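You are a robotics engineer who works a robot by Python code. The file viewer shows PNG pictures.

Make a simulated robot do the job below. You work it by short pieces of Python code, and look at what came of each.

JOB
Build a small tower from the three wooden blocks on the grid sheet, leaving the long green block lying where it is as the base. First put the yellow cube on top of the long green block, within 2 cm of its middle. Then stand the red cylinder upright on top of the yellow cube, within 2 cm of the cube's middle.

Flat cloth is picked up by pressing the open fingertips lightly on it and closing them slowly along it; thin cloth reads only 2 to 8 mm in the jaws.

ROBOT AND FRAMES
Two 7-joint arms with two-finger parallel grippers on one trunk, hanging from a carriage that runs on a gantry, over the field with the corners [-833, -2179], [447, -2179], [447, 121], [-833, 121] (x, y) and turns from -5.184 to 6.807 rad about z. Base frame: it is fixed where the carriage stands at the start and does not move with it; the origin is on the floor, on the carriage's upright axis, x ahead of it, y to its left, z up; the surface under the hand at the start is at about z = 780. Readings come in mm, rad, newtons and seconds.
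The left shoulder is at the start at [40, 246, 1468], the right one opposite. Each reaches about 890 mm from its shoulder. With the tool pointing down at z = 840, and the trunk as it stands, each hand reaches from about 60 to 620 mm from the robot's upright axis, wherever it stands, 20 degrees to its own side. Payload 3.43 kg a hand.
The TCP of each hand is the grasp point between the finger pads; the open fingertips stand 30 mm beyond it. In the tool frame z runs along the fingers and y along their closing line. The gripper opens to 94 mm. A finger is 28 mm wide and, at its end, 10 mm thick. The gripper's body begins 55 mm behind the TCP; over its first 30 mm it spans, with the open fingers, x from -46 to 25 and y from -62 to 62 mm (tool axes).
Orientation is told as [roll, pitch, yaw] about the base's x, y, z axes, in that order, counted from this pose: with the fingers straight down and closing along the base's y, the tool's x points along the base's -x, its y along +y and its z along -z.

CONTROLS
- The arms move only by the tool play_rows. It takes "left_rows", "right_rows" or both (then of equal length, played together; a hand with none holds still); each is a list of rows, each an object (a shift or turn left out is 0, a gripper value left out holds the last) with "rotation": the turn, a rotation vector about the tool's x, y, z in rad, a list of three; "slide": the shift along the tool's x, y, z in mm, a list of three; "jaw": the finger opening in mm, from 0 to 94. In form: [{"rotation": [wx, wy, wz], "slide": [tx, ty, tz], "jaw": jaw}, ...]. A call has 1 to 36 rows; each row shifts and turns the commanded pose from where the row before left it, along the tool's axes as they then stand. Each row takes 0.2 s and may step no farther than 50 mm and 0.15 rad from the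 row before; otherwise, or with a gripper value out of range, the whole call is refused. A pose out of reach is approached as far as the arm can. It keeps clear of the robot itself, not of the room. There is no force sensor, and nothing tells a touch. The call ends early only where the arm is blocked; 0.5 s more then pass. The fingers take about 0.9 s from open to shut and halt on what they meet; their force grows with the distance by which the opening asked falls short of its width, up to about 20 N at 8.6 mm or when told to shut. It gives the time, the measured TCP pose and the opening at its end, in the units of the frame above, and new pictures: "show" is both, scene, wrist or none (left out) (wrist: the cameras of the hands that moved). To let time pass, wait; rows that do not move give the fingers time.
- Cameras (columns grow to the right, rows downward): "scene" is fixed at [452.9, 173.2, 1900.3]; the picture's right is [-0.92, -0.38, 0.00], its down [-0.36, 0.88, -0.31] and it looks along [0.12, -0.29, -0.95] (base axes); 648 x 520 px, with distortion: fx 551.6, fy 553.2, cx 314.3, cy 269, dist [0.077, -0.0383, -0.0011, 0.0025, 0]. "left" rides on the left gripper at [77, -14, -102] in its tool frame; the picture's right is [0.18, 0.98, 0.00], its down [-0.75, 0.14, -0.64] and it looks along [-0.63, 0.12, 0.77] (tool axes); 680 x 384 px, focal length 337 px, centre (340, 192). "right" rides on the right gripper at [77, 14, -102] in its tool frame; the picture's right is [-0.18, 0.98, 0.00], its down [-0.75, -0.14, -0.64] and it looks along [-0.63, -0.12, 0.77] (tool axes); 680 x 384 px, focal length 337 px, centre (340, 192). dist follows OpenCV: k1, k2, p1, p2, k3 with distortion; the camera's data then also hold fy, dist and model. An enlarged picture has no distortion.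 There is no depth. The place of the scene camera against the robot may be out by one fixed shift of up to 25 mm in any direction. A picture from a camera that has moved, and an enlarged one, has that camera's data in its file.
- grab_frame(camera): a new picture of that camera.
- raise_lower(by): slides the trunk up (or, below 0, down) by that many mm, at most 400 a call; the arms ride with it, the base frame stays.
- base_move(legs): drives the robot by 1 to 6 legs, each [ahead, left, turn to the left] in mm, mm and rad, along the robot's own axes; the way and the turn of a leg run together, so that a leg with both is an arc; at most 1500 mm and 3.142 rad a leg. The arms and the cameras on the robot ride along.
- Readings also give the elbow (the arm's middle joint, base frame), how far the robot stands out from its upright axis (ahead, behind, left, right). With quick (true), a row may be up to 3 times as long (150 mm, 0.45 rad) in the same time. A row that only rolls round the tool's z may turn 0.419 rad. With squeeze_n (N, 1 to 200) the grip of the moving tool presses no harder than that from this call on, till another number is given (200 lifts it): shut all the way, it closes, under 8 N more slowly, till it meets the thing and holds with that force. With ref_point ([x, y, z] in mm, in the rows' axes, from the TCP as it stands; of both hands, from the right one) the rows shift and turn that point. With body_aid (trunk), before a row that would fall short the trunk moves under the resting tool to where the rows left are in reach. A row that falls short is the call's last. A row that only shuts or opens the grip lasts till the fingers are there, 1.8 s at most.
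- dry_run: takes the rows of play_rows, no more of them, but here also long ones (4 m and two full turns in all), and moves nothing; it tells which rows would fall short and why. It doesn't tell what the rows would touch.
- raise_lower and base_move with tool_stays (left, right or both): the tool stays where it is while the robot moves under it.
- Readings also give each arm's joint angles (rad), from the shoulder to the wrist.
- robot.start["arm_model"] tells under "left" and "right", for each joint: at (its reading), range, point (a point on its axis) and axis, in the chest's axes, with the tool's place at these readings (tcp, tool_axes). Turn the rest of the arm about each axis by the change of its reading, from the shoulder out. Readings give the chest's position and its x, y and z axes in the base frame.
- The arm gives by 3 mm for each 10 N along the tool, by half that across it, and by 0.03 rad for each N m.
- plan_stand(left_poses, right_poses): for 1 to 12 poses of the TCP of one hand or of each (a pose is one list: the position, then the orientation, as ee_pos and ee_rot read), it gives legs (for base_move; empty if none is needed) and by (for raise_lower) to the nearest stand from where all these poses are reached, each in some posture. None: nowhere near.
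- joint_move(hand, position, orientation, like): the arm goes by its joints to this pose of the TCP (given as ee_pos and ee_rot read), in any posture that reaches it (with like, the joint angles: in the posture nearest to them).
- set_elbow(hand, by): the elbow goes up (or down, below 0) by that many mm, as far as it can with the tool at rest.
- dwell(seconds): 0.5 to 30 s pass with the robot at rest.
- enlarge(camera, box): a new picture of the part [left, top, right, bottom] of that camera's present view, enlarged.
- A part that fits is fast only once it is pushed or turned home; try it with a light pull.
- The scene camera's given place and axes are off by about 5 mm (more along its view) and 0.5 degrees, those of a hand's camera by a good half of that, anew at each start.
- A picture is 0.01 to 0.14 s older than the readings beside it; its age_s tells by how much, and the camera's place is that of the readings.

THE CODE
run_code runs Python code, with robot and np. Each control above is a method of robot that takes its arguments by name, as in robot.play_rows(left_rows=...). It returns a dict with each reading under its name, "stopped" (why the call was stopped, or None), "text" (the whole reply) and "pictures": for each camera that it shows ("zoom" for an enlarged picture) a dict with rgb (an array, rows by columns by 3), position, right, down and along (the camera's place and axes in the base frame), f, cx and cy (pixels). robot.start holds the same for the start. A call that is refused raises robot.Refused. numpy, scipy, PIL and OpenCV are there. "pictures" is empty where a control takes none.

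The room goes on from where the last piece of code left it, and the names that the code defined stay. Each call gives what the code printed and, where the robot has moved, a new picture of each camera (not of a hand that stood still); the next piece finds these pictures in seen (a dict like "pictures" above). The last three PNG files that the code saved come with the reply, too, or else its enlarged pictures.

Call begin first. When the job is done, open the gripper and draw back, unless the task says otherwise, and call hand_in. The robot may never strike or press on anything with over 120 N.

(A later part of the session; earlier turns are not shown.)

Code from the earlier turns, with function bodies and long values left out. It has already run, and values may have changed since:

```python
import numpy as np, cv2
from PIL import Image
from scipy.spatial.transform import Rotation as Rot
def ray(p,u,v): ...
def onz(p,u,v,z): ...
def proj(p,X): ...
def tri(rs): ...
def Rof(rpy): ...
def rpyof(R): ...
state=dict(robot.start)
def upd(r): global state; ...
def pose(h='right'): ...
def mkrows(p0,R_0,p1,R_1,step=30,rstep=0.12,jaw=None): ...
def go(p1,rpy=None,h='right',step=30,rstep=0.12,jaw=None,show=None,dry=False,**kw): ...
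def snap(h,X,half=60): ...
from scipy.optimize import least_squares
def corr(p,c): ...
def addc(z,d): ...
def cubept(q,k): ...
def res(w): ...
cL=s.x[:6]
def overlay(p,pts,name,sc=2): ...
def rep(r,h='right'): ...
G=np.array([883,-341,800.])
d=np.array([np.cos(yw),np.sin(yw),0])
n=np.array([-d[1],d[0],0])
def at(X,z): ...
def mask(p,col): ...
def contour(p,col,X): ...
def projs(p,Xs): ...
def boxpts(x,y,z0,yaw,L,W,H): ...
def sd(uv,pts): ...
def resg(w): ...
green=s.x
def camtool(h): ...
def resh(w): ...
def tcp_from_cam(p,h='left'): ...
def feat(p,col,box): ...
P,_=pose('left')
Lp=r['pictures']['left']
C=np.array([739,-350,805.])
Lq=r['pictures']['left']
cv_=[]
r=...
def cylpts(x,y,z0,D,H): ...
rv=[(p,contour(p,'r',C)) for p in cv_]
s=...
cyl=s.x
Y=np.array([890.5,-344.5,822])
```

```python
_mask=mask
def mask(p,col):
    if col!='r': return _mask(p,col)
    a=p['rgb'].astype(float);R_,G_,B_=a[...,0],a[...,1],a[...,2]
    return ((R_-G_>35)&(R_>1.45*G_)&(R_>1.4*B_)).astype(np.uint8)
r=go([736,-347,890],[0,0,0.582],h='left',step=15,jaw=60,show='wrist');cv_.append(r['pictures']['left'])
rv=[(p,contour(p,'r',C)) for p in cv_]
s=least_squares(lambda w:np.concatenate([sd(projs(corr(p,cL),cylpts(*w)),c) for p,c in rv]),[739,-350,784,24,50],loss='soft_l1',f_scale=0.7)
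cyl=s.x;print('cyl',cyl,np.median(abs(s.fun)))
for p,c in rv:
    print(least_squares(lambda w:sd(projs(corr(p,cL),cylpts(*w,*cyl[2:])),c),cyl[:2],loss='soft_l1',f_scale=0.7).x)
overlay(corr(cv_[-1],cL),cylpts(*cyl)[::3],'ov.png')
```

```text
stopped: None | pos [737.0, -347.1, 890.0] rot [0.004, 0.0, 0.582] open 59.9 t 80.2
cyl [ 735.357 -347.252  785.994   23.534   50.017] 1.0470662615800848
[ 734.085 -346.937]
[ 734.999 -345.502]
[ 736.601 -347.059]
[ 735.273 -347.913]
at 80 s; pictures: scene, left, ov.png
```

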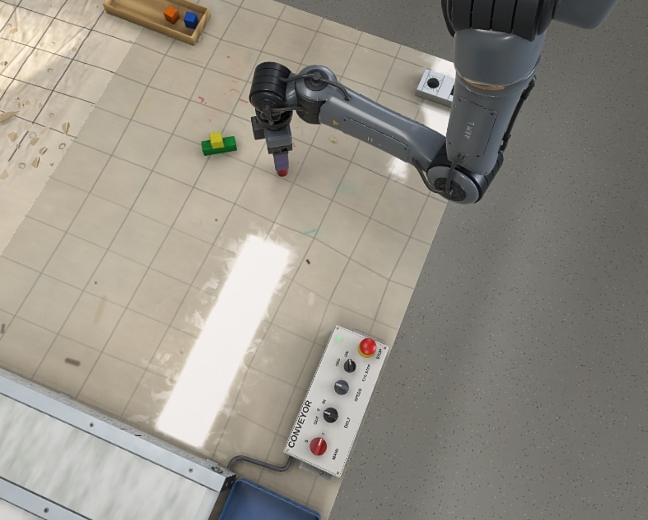

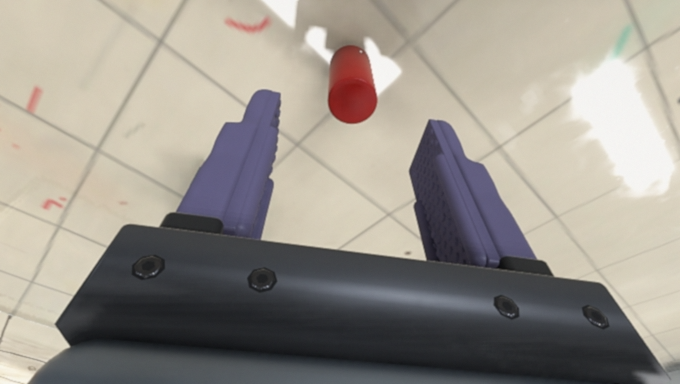

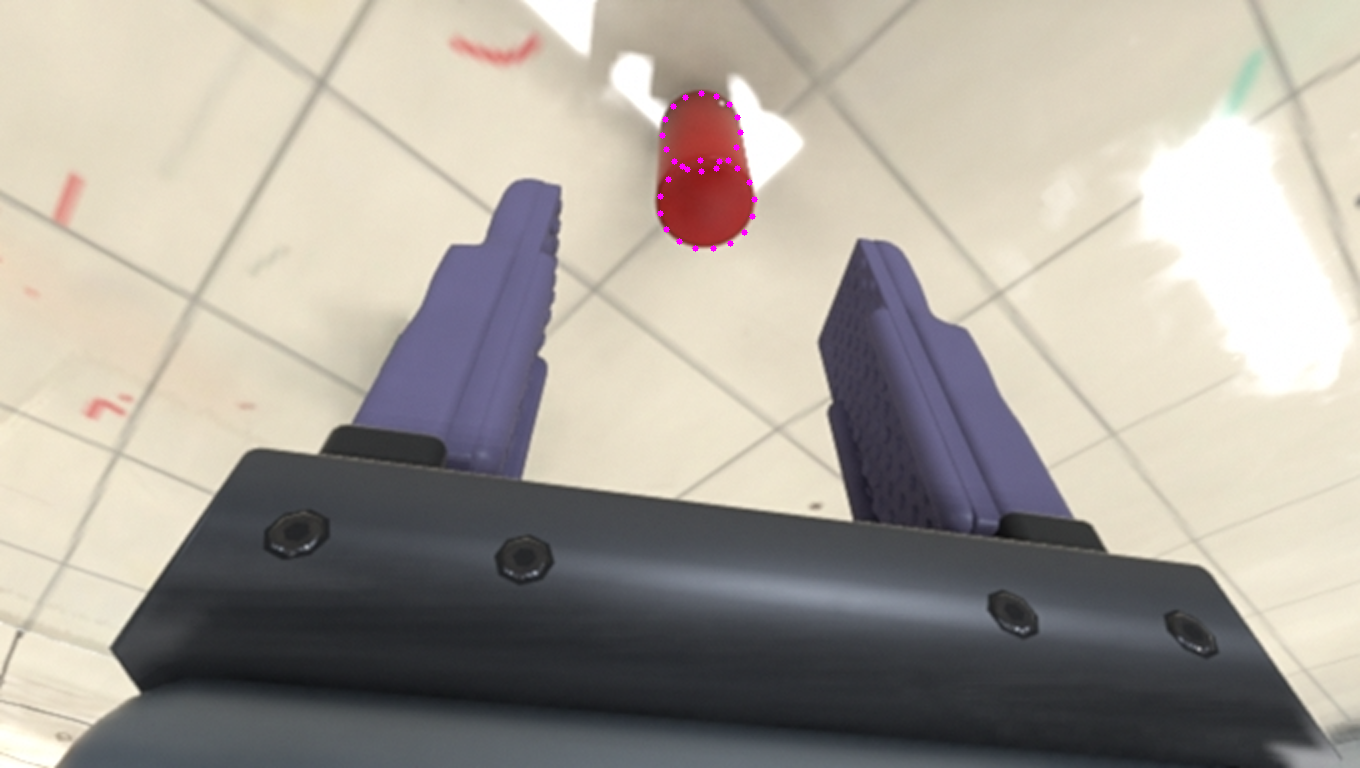

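```python
r=go([735.3,-347.5,828],[0,0,0.582],h='left',step=8,show='both')
p=r['pictures']['left'];print(tcp_from_cam(p))
c=contour(p,'r',C)
s1=least_squares(lambda w:sd(projs(corr(p,cL),cylpts(*w,*cyl[2:])),c),cyl[:2],loss='soft_l1',f_scale=0.7);print(s1.x)
P,Rm=pose('left');print('offset in tool',Rm.T@(np.r_[s1.x,810]-tcp_from_cam(p)))
```

```text
stopped: None | pos [736.4, -348.9, 827.6] rot [0.004, 0.0, 0.582] open 59.9 t 82.3
[ 736.003 -348.538  827.157]
[ 733.915 -347.78 ]
offset in tool [ 1.328  1.712 17.164]
at 82 s; pictures: scene, left
```

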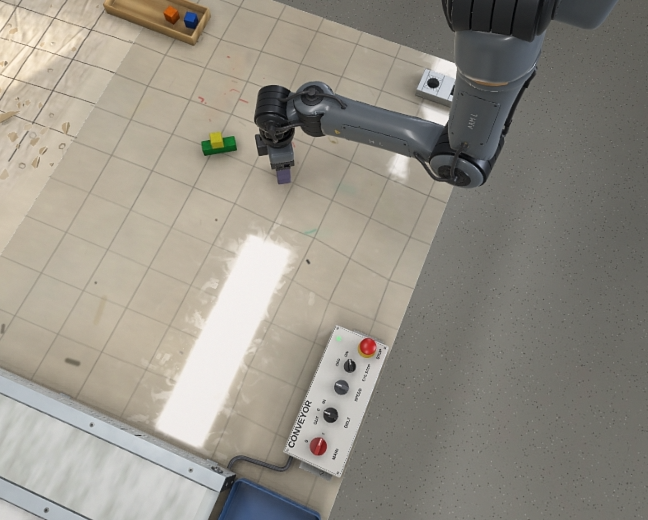

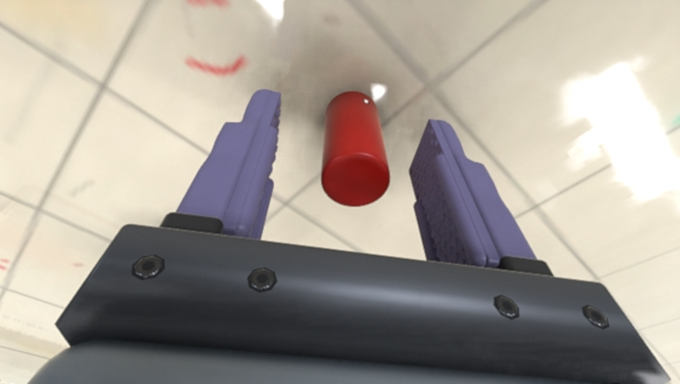

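```python
r=upd(robot.play_rows(left_rows=[{'slide':[1,1.2,0]},{'jaw':48},{'jaw':38},{'jaw':30},{'jaw':0},{},{}],squeeze_n=15,show='wrist'));rep(r,'left')
p=r['pictures']['left'];gz=tcp_from_cam(p);print(gz,feat(p,'r',(280,60,440,230)))
Lr=p
P,_=pose('left')
r=go([P[0],P[1],850],None,h='left',step=6)
r=go([P[0],P[1],920],None,h='left',step=15,show='both')
p=r['pictures']['left'];print(feat(p,'r',(280,60,440,230)))
def inhand(p):
    T=tcp_from_cam(p);_,Rm=pose('left')
    c=contour(p,'r',T+Rm@[0,0,15])
    def f(w):
        X=cylpts(0,0,-25,cyl[3],50)@Rot.from_rotvec([0,w[3],0]).as_matrix().T+w[:3]
        return sd(projs(corr(p,cL),T+X@Rm.T),c)
    s=least_squares(f,[0,0,17,0],loss='soft_l1',f_scale=0.5,x_scale=[1,1,1,.02]);return s.x
print(inhand(p))
robot.enlarge(camera='left',box=[240,80,470,215])
```

```text
stopped: None | pos [733.1, -348.8, 826.7] rot [0.004, 0.0, 0.582] open 23.9 t 84.5
[ 735.403 -347.238  827.557] (5211, np.float64(353.28), np.float64(150.06))
stopped: None | pos [735.5, -347.6, 852.0] rot [0.006, -0.002, 0.583] open 23.9 t 85.7
stopped: None | pos [732.4, -347.0, 919.7] rot [0.004, 0.0, 0.582] open 23.9 t 87.1
(4875, np.float64(352.9), np.float64(149.25))
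[-12.494   5.683  35.211   0.233]
at 87 s; pictures: scene, left, 116_zoom.png
```

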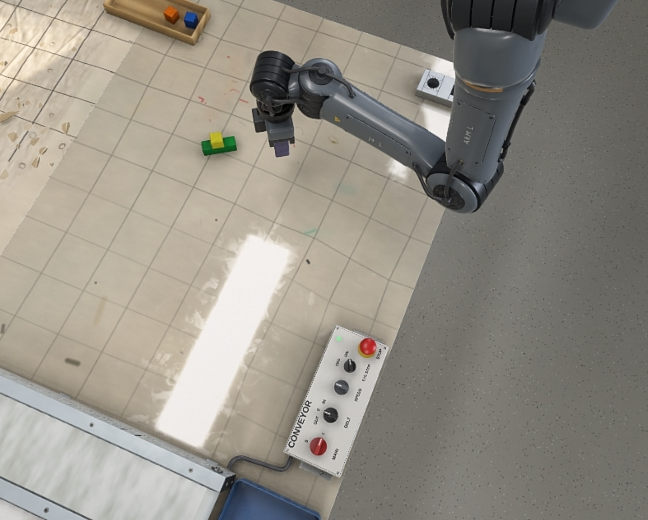

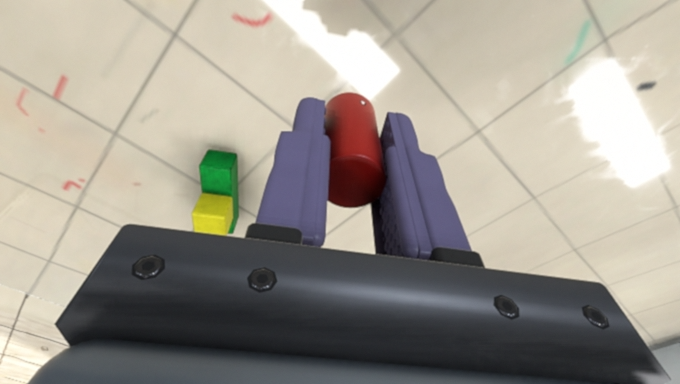

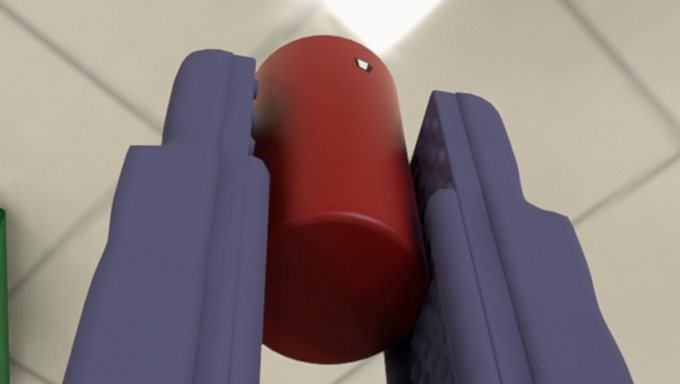

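```python
r=go([891,-345.3,920],[0.002,0,0.582],h='left',step=20,show='wrist')
Ls=r['pictures']['left']
r=go([891,-345.3,889],[0.002,0,0.582],h='left',step=6,show='both')
p=r['pictures']['left'];T=tcp_from_cam(p);print(T)
c=contour(p,'g',green[:3]);c=c[c[:,1]<60]
pts=list(boxpts(891,-345.3,810,0.585,24.6,24.6,24.6))+list(boxpts(*green))
overlay(corr(p,cL),pts,'ov.png')
za=robot.enlarge(camera='left',box=[260,40,450,147])['pictures']['zoom']
Image.fromarray(za['rgb']).save('a.png')
Image.fromarray(robot.enlarge(camera='scene',box=[170,95,270,175])['pictures']['zoom']['rgb']).save('b.png')
```

```text
stopped: None | pos [890.1, -346.7, 919.9] rot [-0.006, -0.003, 0.58] open 23.9 t 89.1
stopped: None | pos [890.9, -345.7, 886.8] rot [0.006, 0.0, 0.583] open 23.9 t 90.8
[ 890.337 -346.911  888.486]
at 91 s; pictures: scene, left, ov.png, a.png, b.png
```

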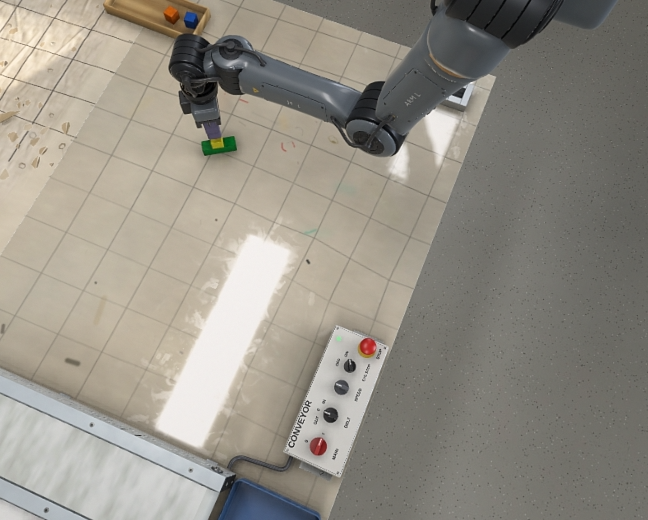

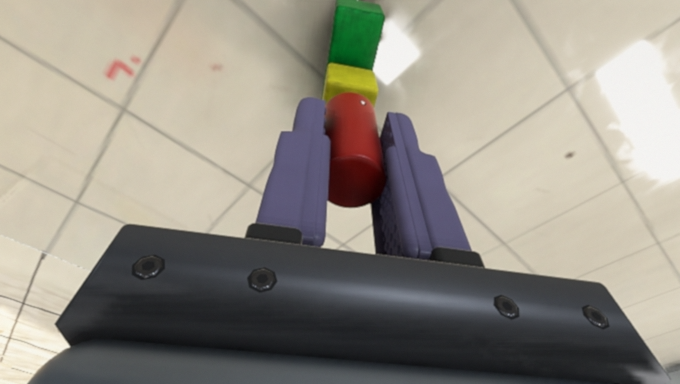

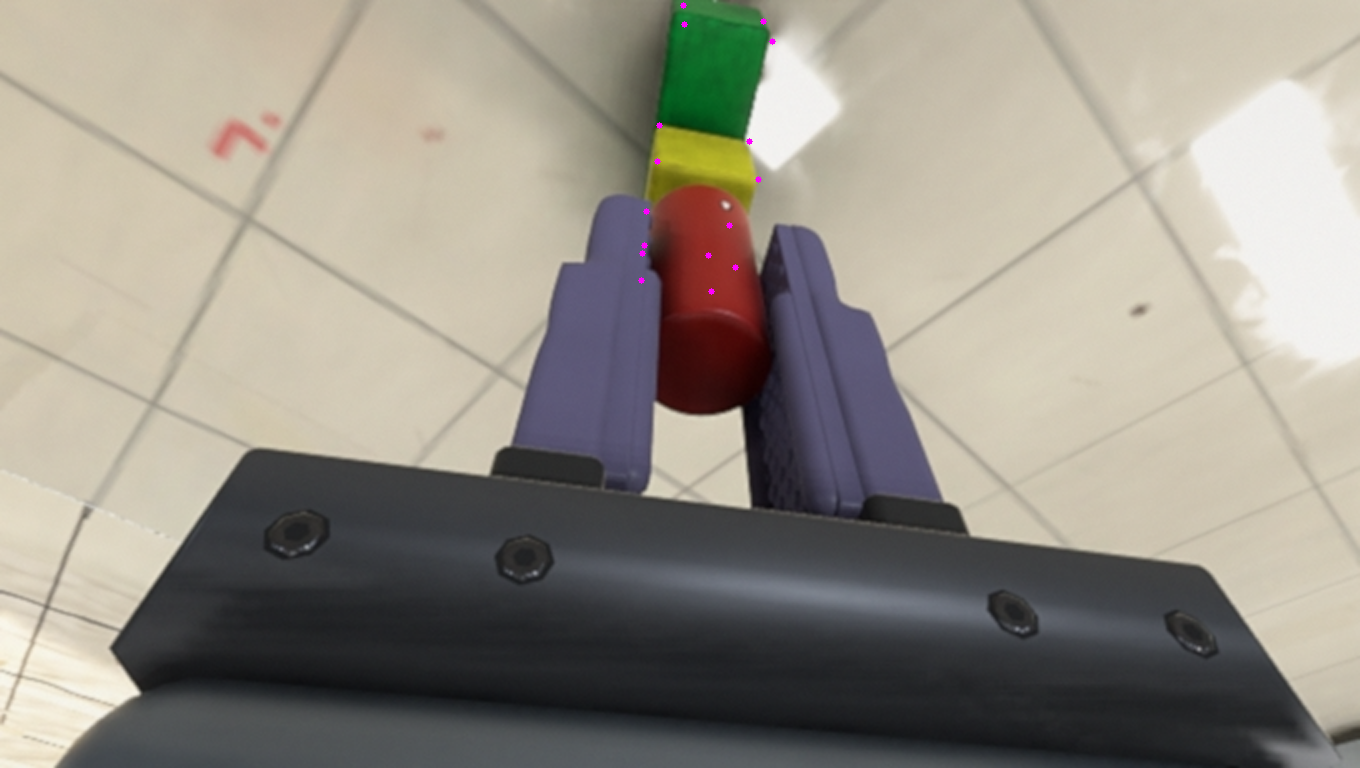

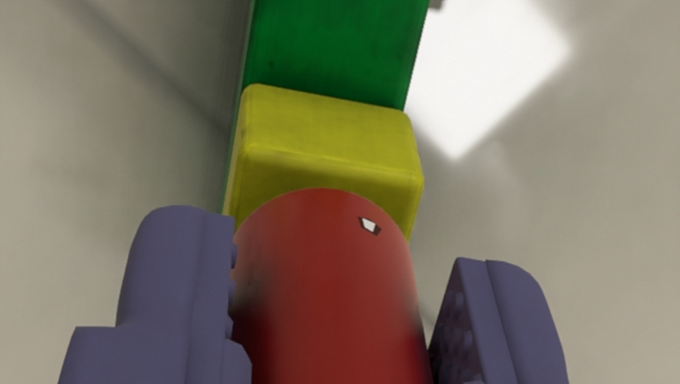

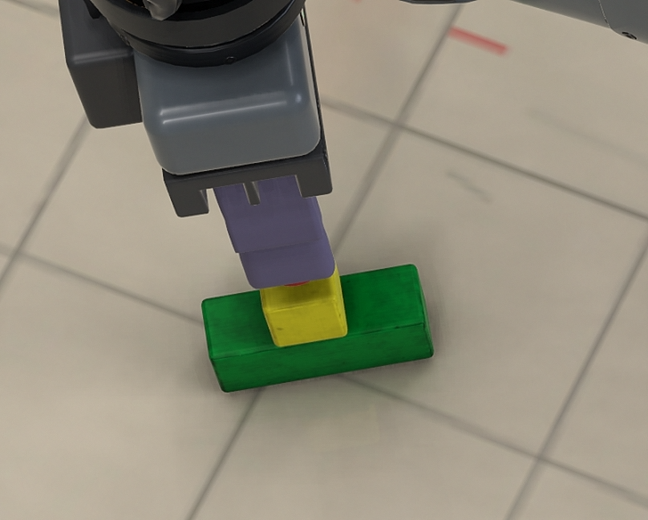

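```python
def stepd(sl):
    r=upd(robot.play_rows(left_rows=sl+[{}],show='wrist'))
    p=r['pictures']['left']
    print(r['left_ee_pos'],r['left_ee_rot'],tcp_from_cam(p),feat(p,'y',(280,40,440,130)),feat(p,'r',(280,60,440,230)),feat(p,'r',(60,30,180,130)))
    return p
p=stepd([{'slide':[0,0,2.3]}]*3)
for i in range(2): p=stepd([{'slide':[0,0,1.3]}])
robot.enlarge(camera='left',box=[260,40,450,147])
```

```text
[891.1, -345.6, 882.6] [0.006, 0.0, 0.583] [ 890.637 -346.211  882.386] (1281, np.float64(352.0), np.float64(84.02)) (4922, np.float64(352.89), np.float64(148.43)) (151, np.float64(113.95), np.float64(72.35))
[890.5, -346.0, 881.0] [0.006, 0.0, 0.583] [ 891.837 -347.611  880.286] (1269, np.float64(352.2), np.float64(84.54)) (4967, np.float64(352.88), np.float64(148.75)) (149, np.float64(112.35), np.float64(73.15))
[890.7, -344.7, 880.1] [0.006, 0.0, 0.583] [ 892.337 -345.611  879.286] (1241, np.float64(352.44), np.float64(85.14)) (5036, np.float64(352.9), np.float64(149.16)) (152, np.float64(111.23), np.float64(73.88))
at 93 s; pictures: scene, left, 126_zoom.png
```

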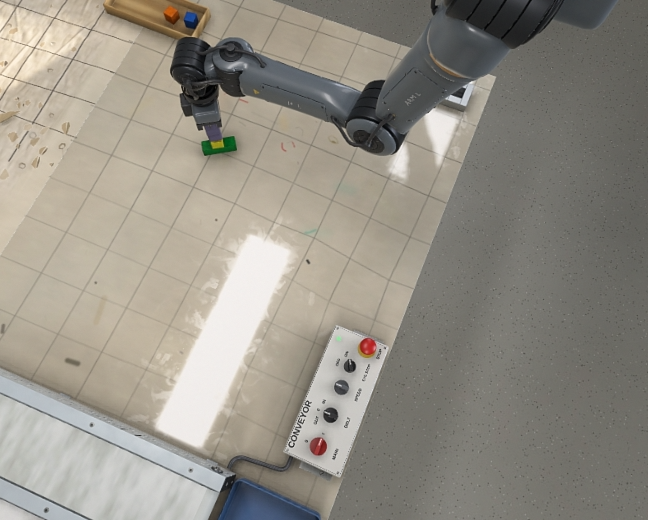

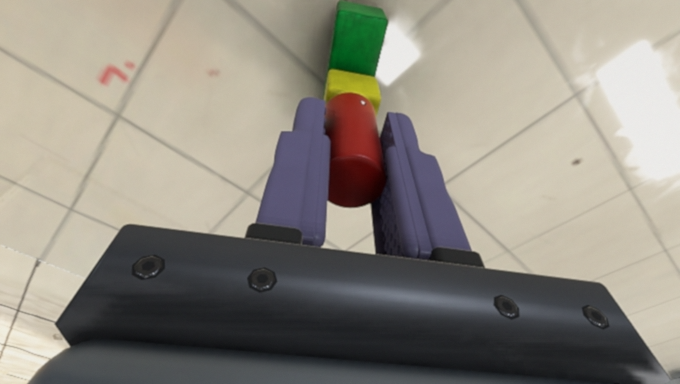

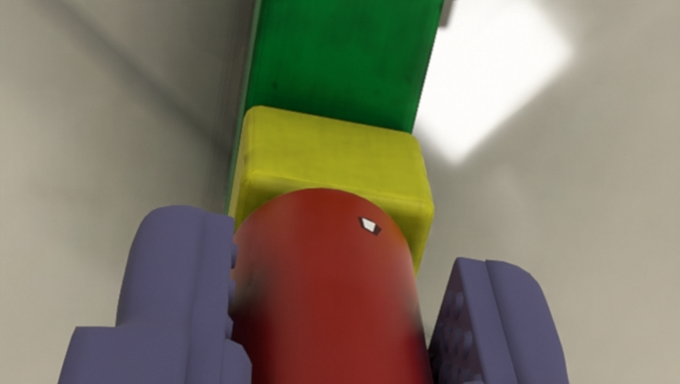

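```python
prev=feat(p,'r',(60,30,180,130))
for i in range(5):
    p=stepd([{'slide':[0,0,1.0]}])
    f=feat(p,'r',(60,30,180,130))
    dd=np.hypot(f[1]-prev[1],f[2]-prev[2]);print('moved px',dd);prev=f
    if dd<0.35:break
robot.enlarge(camera='left',box=[260,40,450,147])
```

```text
[891.4, -344.5, 878.4] [0.006, 0.0, 0.583] [ 891.037 -345.011  877.886] (1261, np.float64(350.03), np.float64(84.61)) (4836, np.float64(352.8), np.float64(148.02)) (153, np.float64(108.65), np.float64(73.28))
moved px 2.648848806557291
[891.5, -344.7, 878.2] [0.006, 0.002, 0.583] [ 890.966 -345.223  877.532] (1245, np.float64(350.42), np.float64(84.9)) (5006, np.float64(352.94), np.float64(149.03)) (147, np.float64(108.63), np.float64(73.73))
moved px 0.4504442251822116
[891.8, -344.7, 878.0] [0.006, 0.002, 0.583] [ 891.366 -345.223  877.432] (1243, np.float64(350.48), np.float64(84.88)) (5095, np.float64(352.94), np.float64(149.42)) (149, np.float64(108.2), np.float64(73.55))
moved px 0.4661544808322624
[891.6, -344.8, 877.7] [0.006, 0.002, 0.583] [ 892.066 -345.423  877.332] (1248, np.float64(350.62), np.float64(84.82)) (4964, np.float64(352.93), np.float64(148.82)) (150, np.float64(108.69), np.float64(73.19))
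moved px 0.608029604542406
[892.1, -345.1, 877.0] [0.006, 0.0, 0.583] [ 891.337 -346.011  876.786] (1254, np.float64(350.96), np.float64(84.66)) (4940, np.float64(352.98), np.float64(148.54)) (153, np.float64(109.01), np.float64(72.33))
moved px 0.917605579756359
at 96 s; pictures: scene, 133_zoom.png
```

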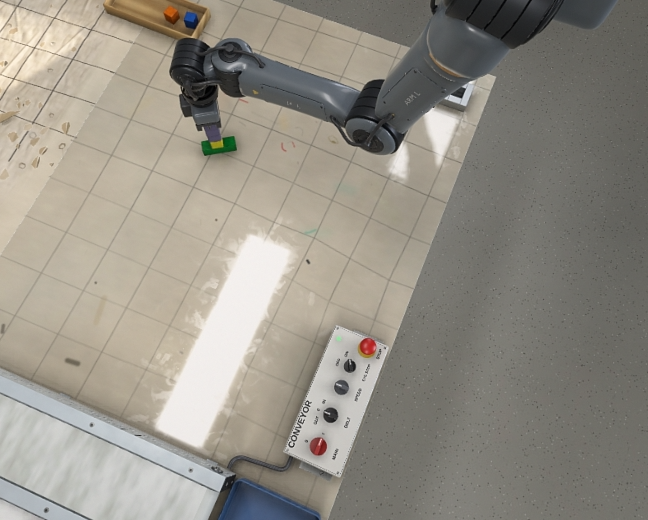

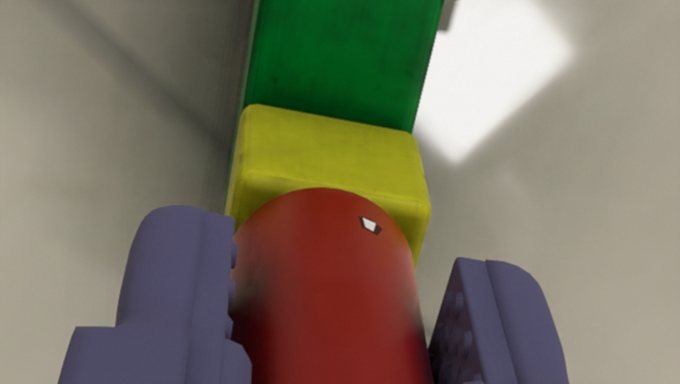

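```python
p=stepd([{'slide':[0,0,-1.5]},{'slide':[0,0,-1.5]}])
r=upd(robot.play_rows(left_rows=[{'jaw':27.5},{},{'jaw':32},{'jaw':38},{'jaw':48},{'jaw':60},{'jaw':75},{}],show='both'));rep(r,'left')
robot.enlarge(camera='left',box=[220,40,490,215])
```

```text
[891.5, -344.9, 879.0] [0.006, 0.0, 0.583] [ 891.037 -346.311  878.186] (1176, np.float64(350.29), np.float64(85.34)) (5088, np.float64(352.98), np.float64(149.37)) (153, np.float64(109.86), np.float64(73.44))
stopped: None | pos [890.2, -344.4, 878.2] rot [0.006, 0.0, 0.583] open 75.0 t 99.4
at 99 s; pictures: scene, left, 137_zoom.png
```

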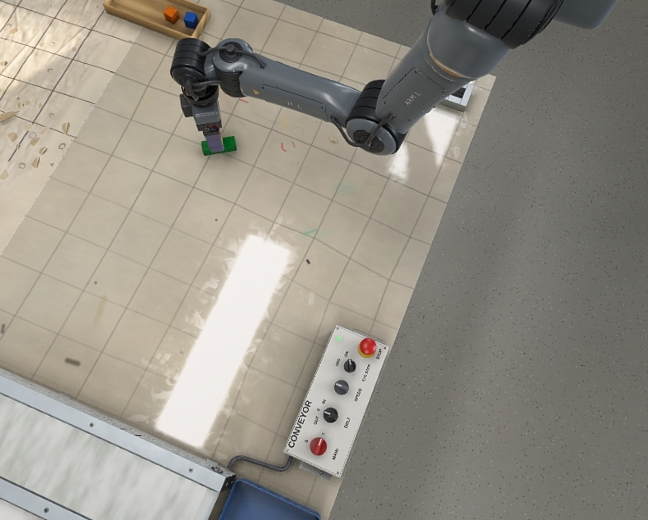

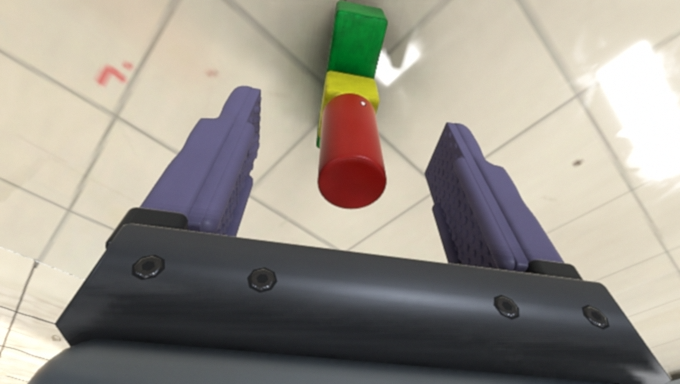

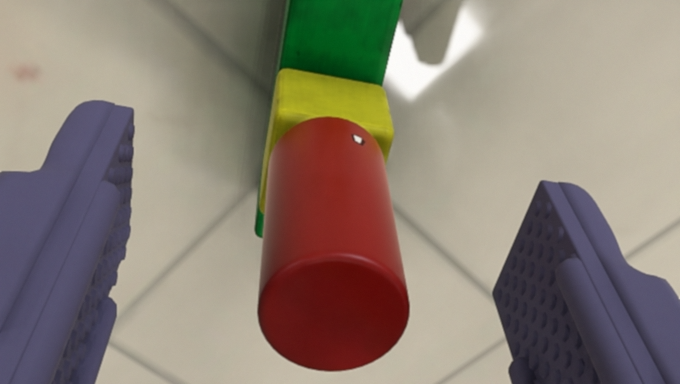

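```python
P,_=pose('left')
r=go([P[0],P[1],955],None,h='left',step=10,jaw=94)
r=go([830,-385,960],None,h='left',step=20,show='wrist');Lt=r['pictures']['left']
r=upd(robot.raise_lower(by=60));rep(r,'left')
r=upd(robot.base_move(legs=[[-220,0,0]]));rep(r,'left')
r=upd(robot.dwell(seconds=3))
cr=contour(Lt,'r',[891,-345,860])
print('cyl',least_squares(lambda w:sd(projs(corr(Lt,cL),cylpts(*w,835,*cyl[3:])),cr),[891,-345],loss='soft_l1',f_scale=0.7).x,'green',green[:2])
Image.fromarray(Lt['rgb']).save('t.png')
zf1=robot.enlarge(camera='scene',box=[180,110,320,200])['pictures']['zoom'];Image.fromarray(zf1['rgb']).save('a.png')
zf2=robot.enlarge(camera='scene',box=[250,320,400,480])['pictures']['zoom'];Image.fromarray(zf2['rgb']).save('b.png')
```

```text
stopped: None | pos [891.6, -345.5, 953.3] rot [0.006, 0.0, 0.583] open 94.0 t 101.4
stopped: None | pos [831.1, -384.9, 961.0] rot [0.006, -0.001, 0.583] open 94.0 t 102.7
stopped: None | pos [830.0, -386.1, 1020.4] rot [0.006, 0.002, 0.583] open 94.0 t 104.0
stopped: None | pos [614.3, -385.1, 1021.5] rot [0.005, 0.0, 0.583] open 94.0 t 105.9
cyl [ 891.992 -344.559] green [ 890.377 -344.538]
at 109 s; pictures: scene, right, left, t.png, a.png, b.png
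```

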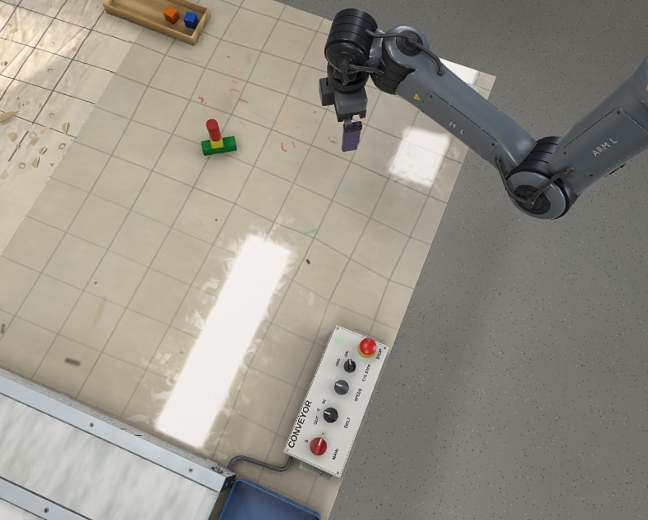

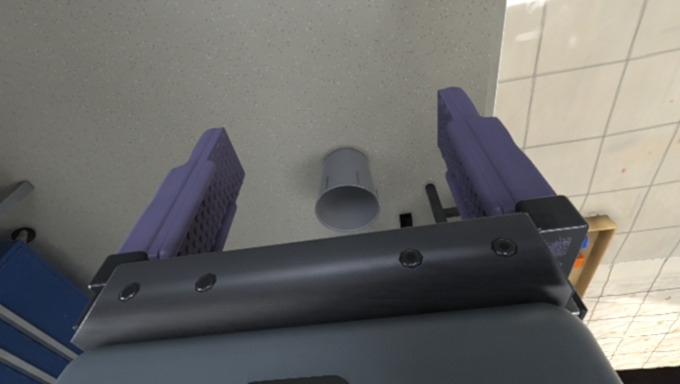

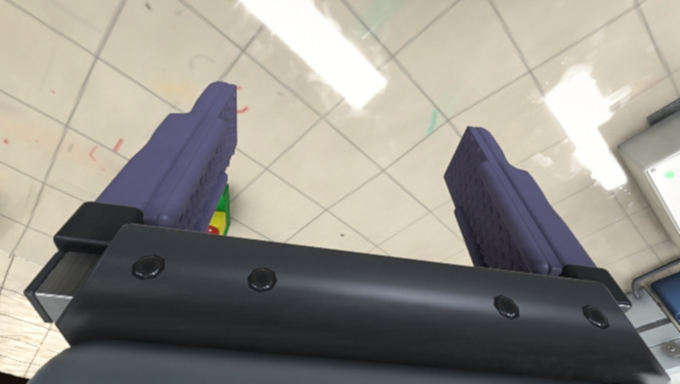

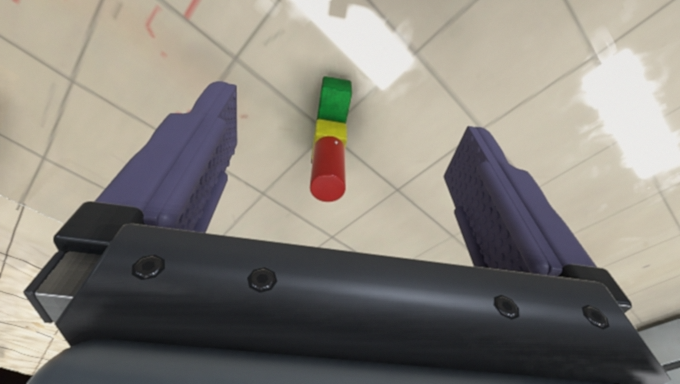

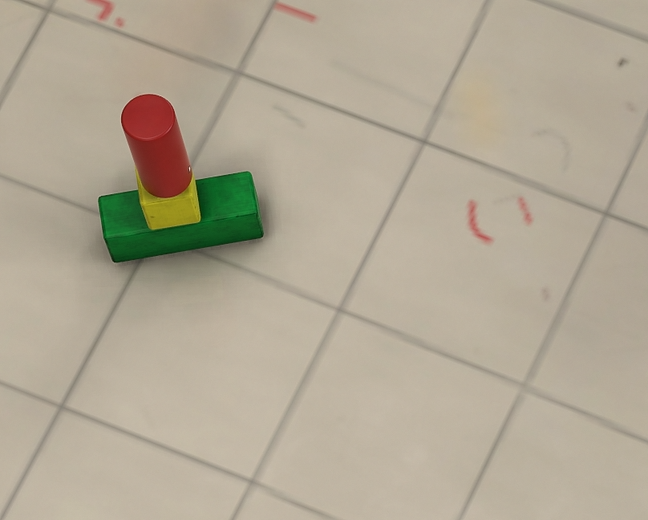

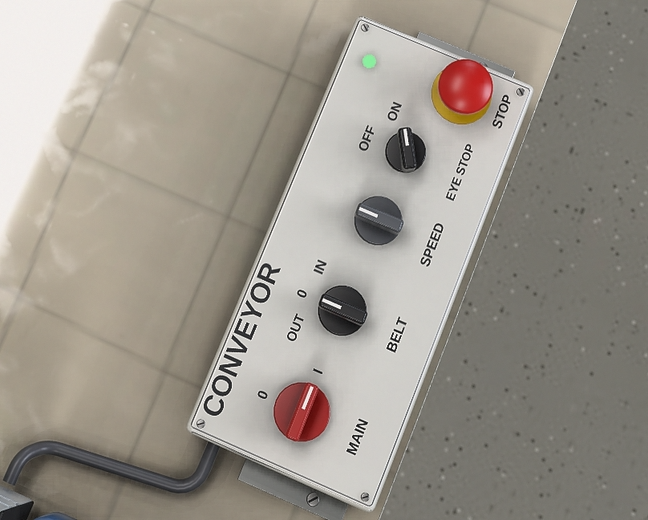

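Request:
hand_in()

```text
Handed in.
```

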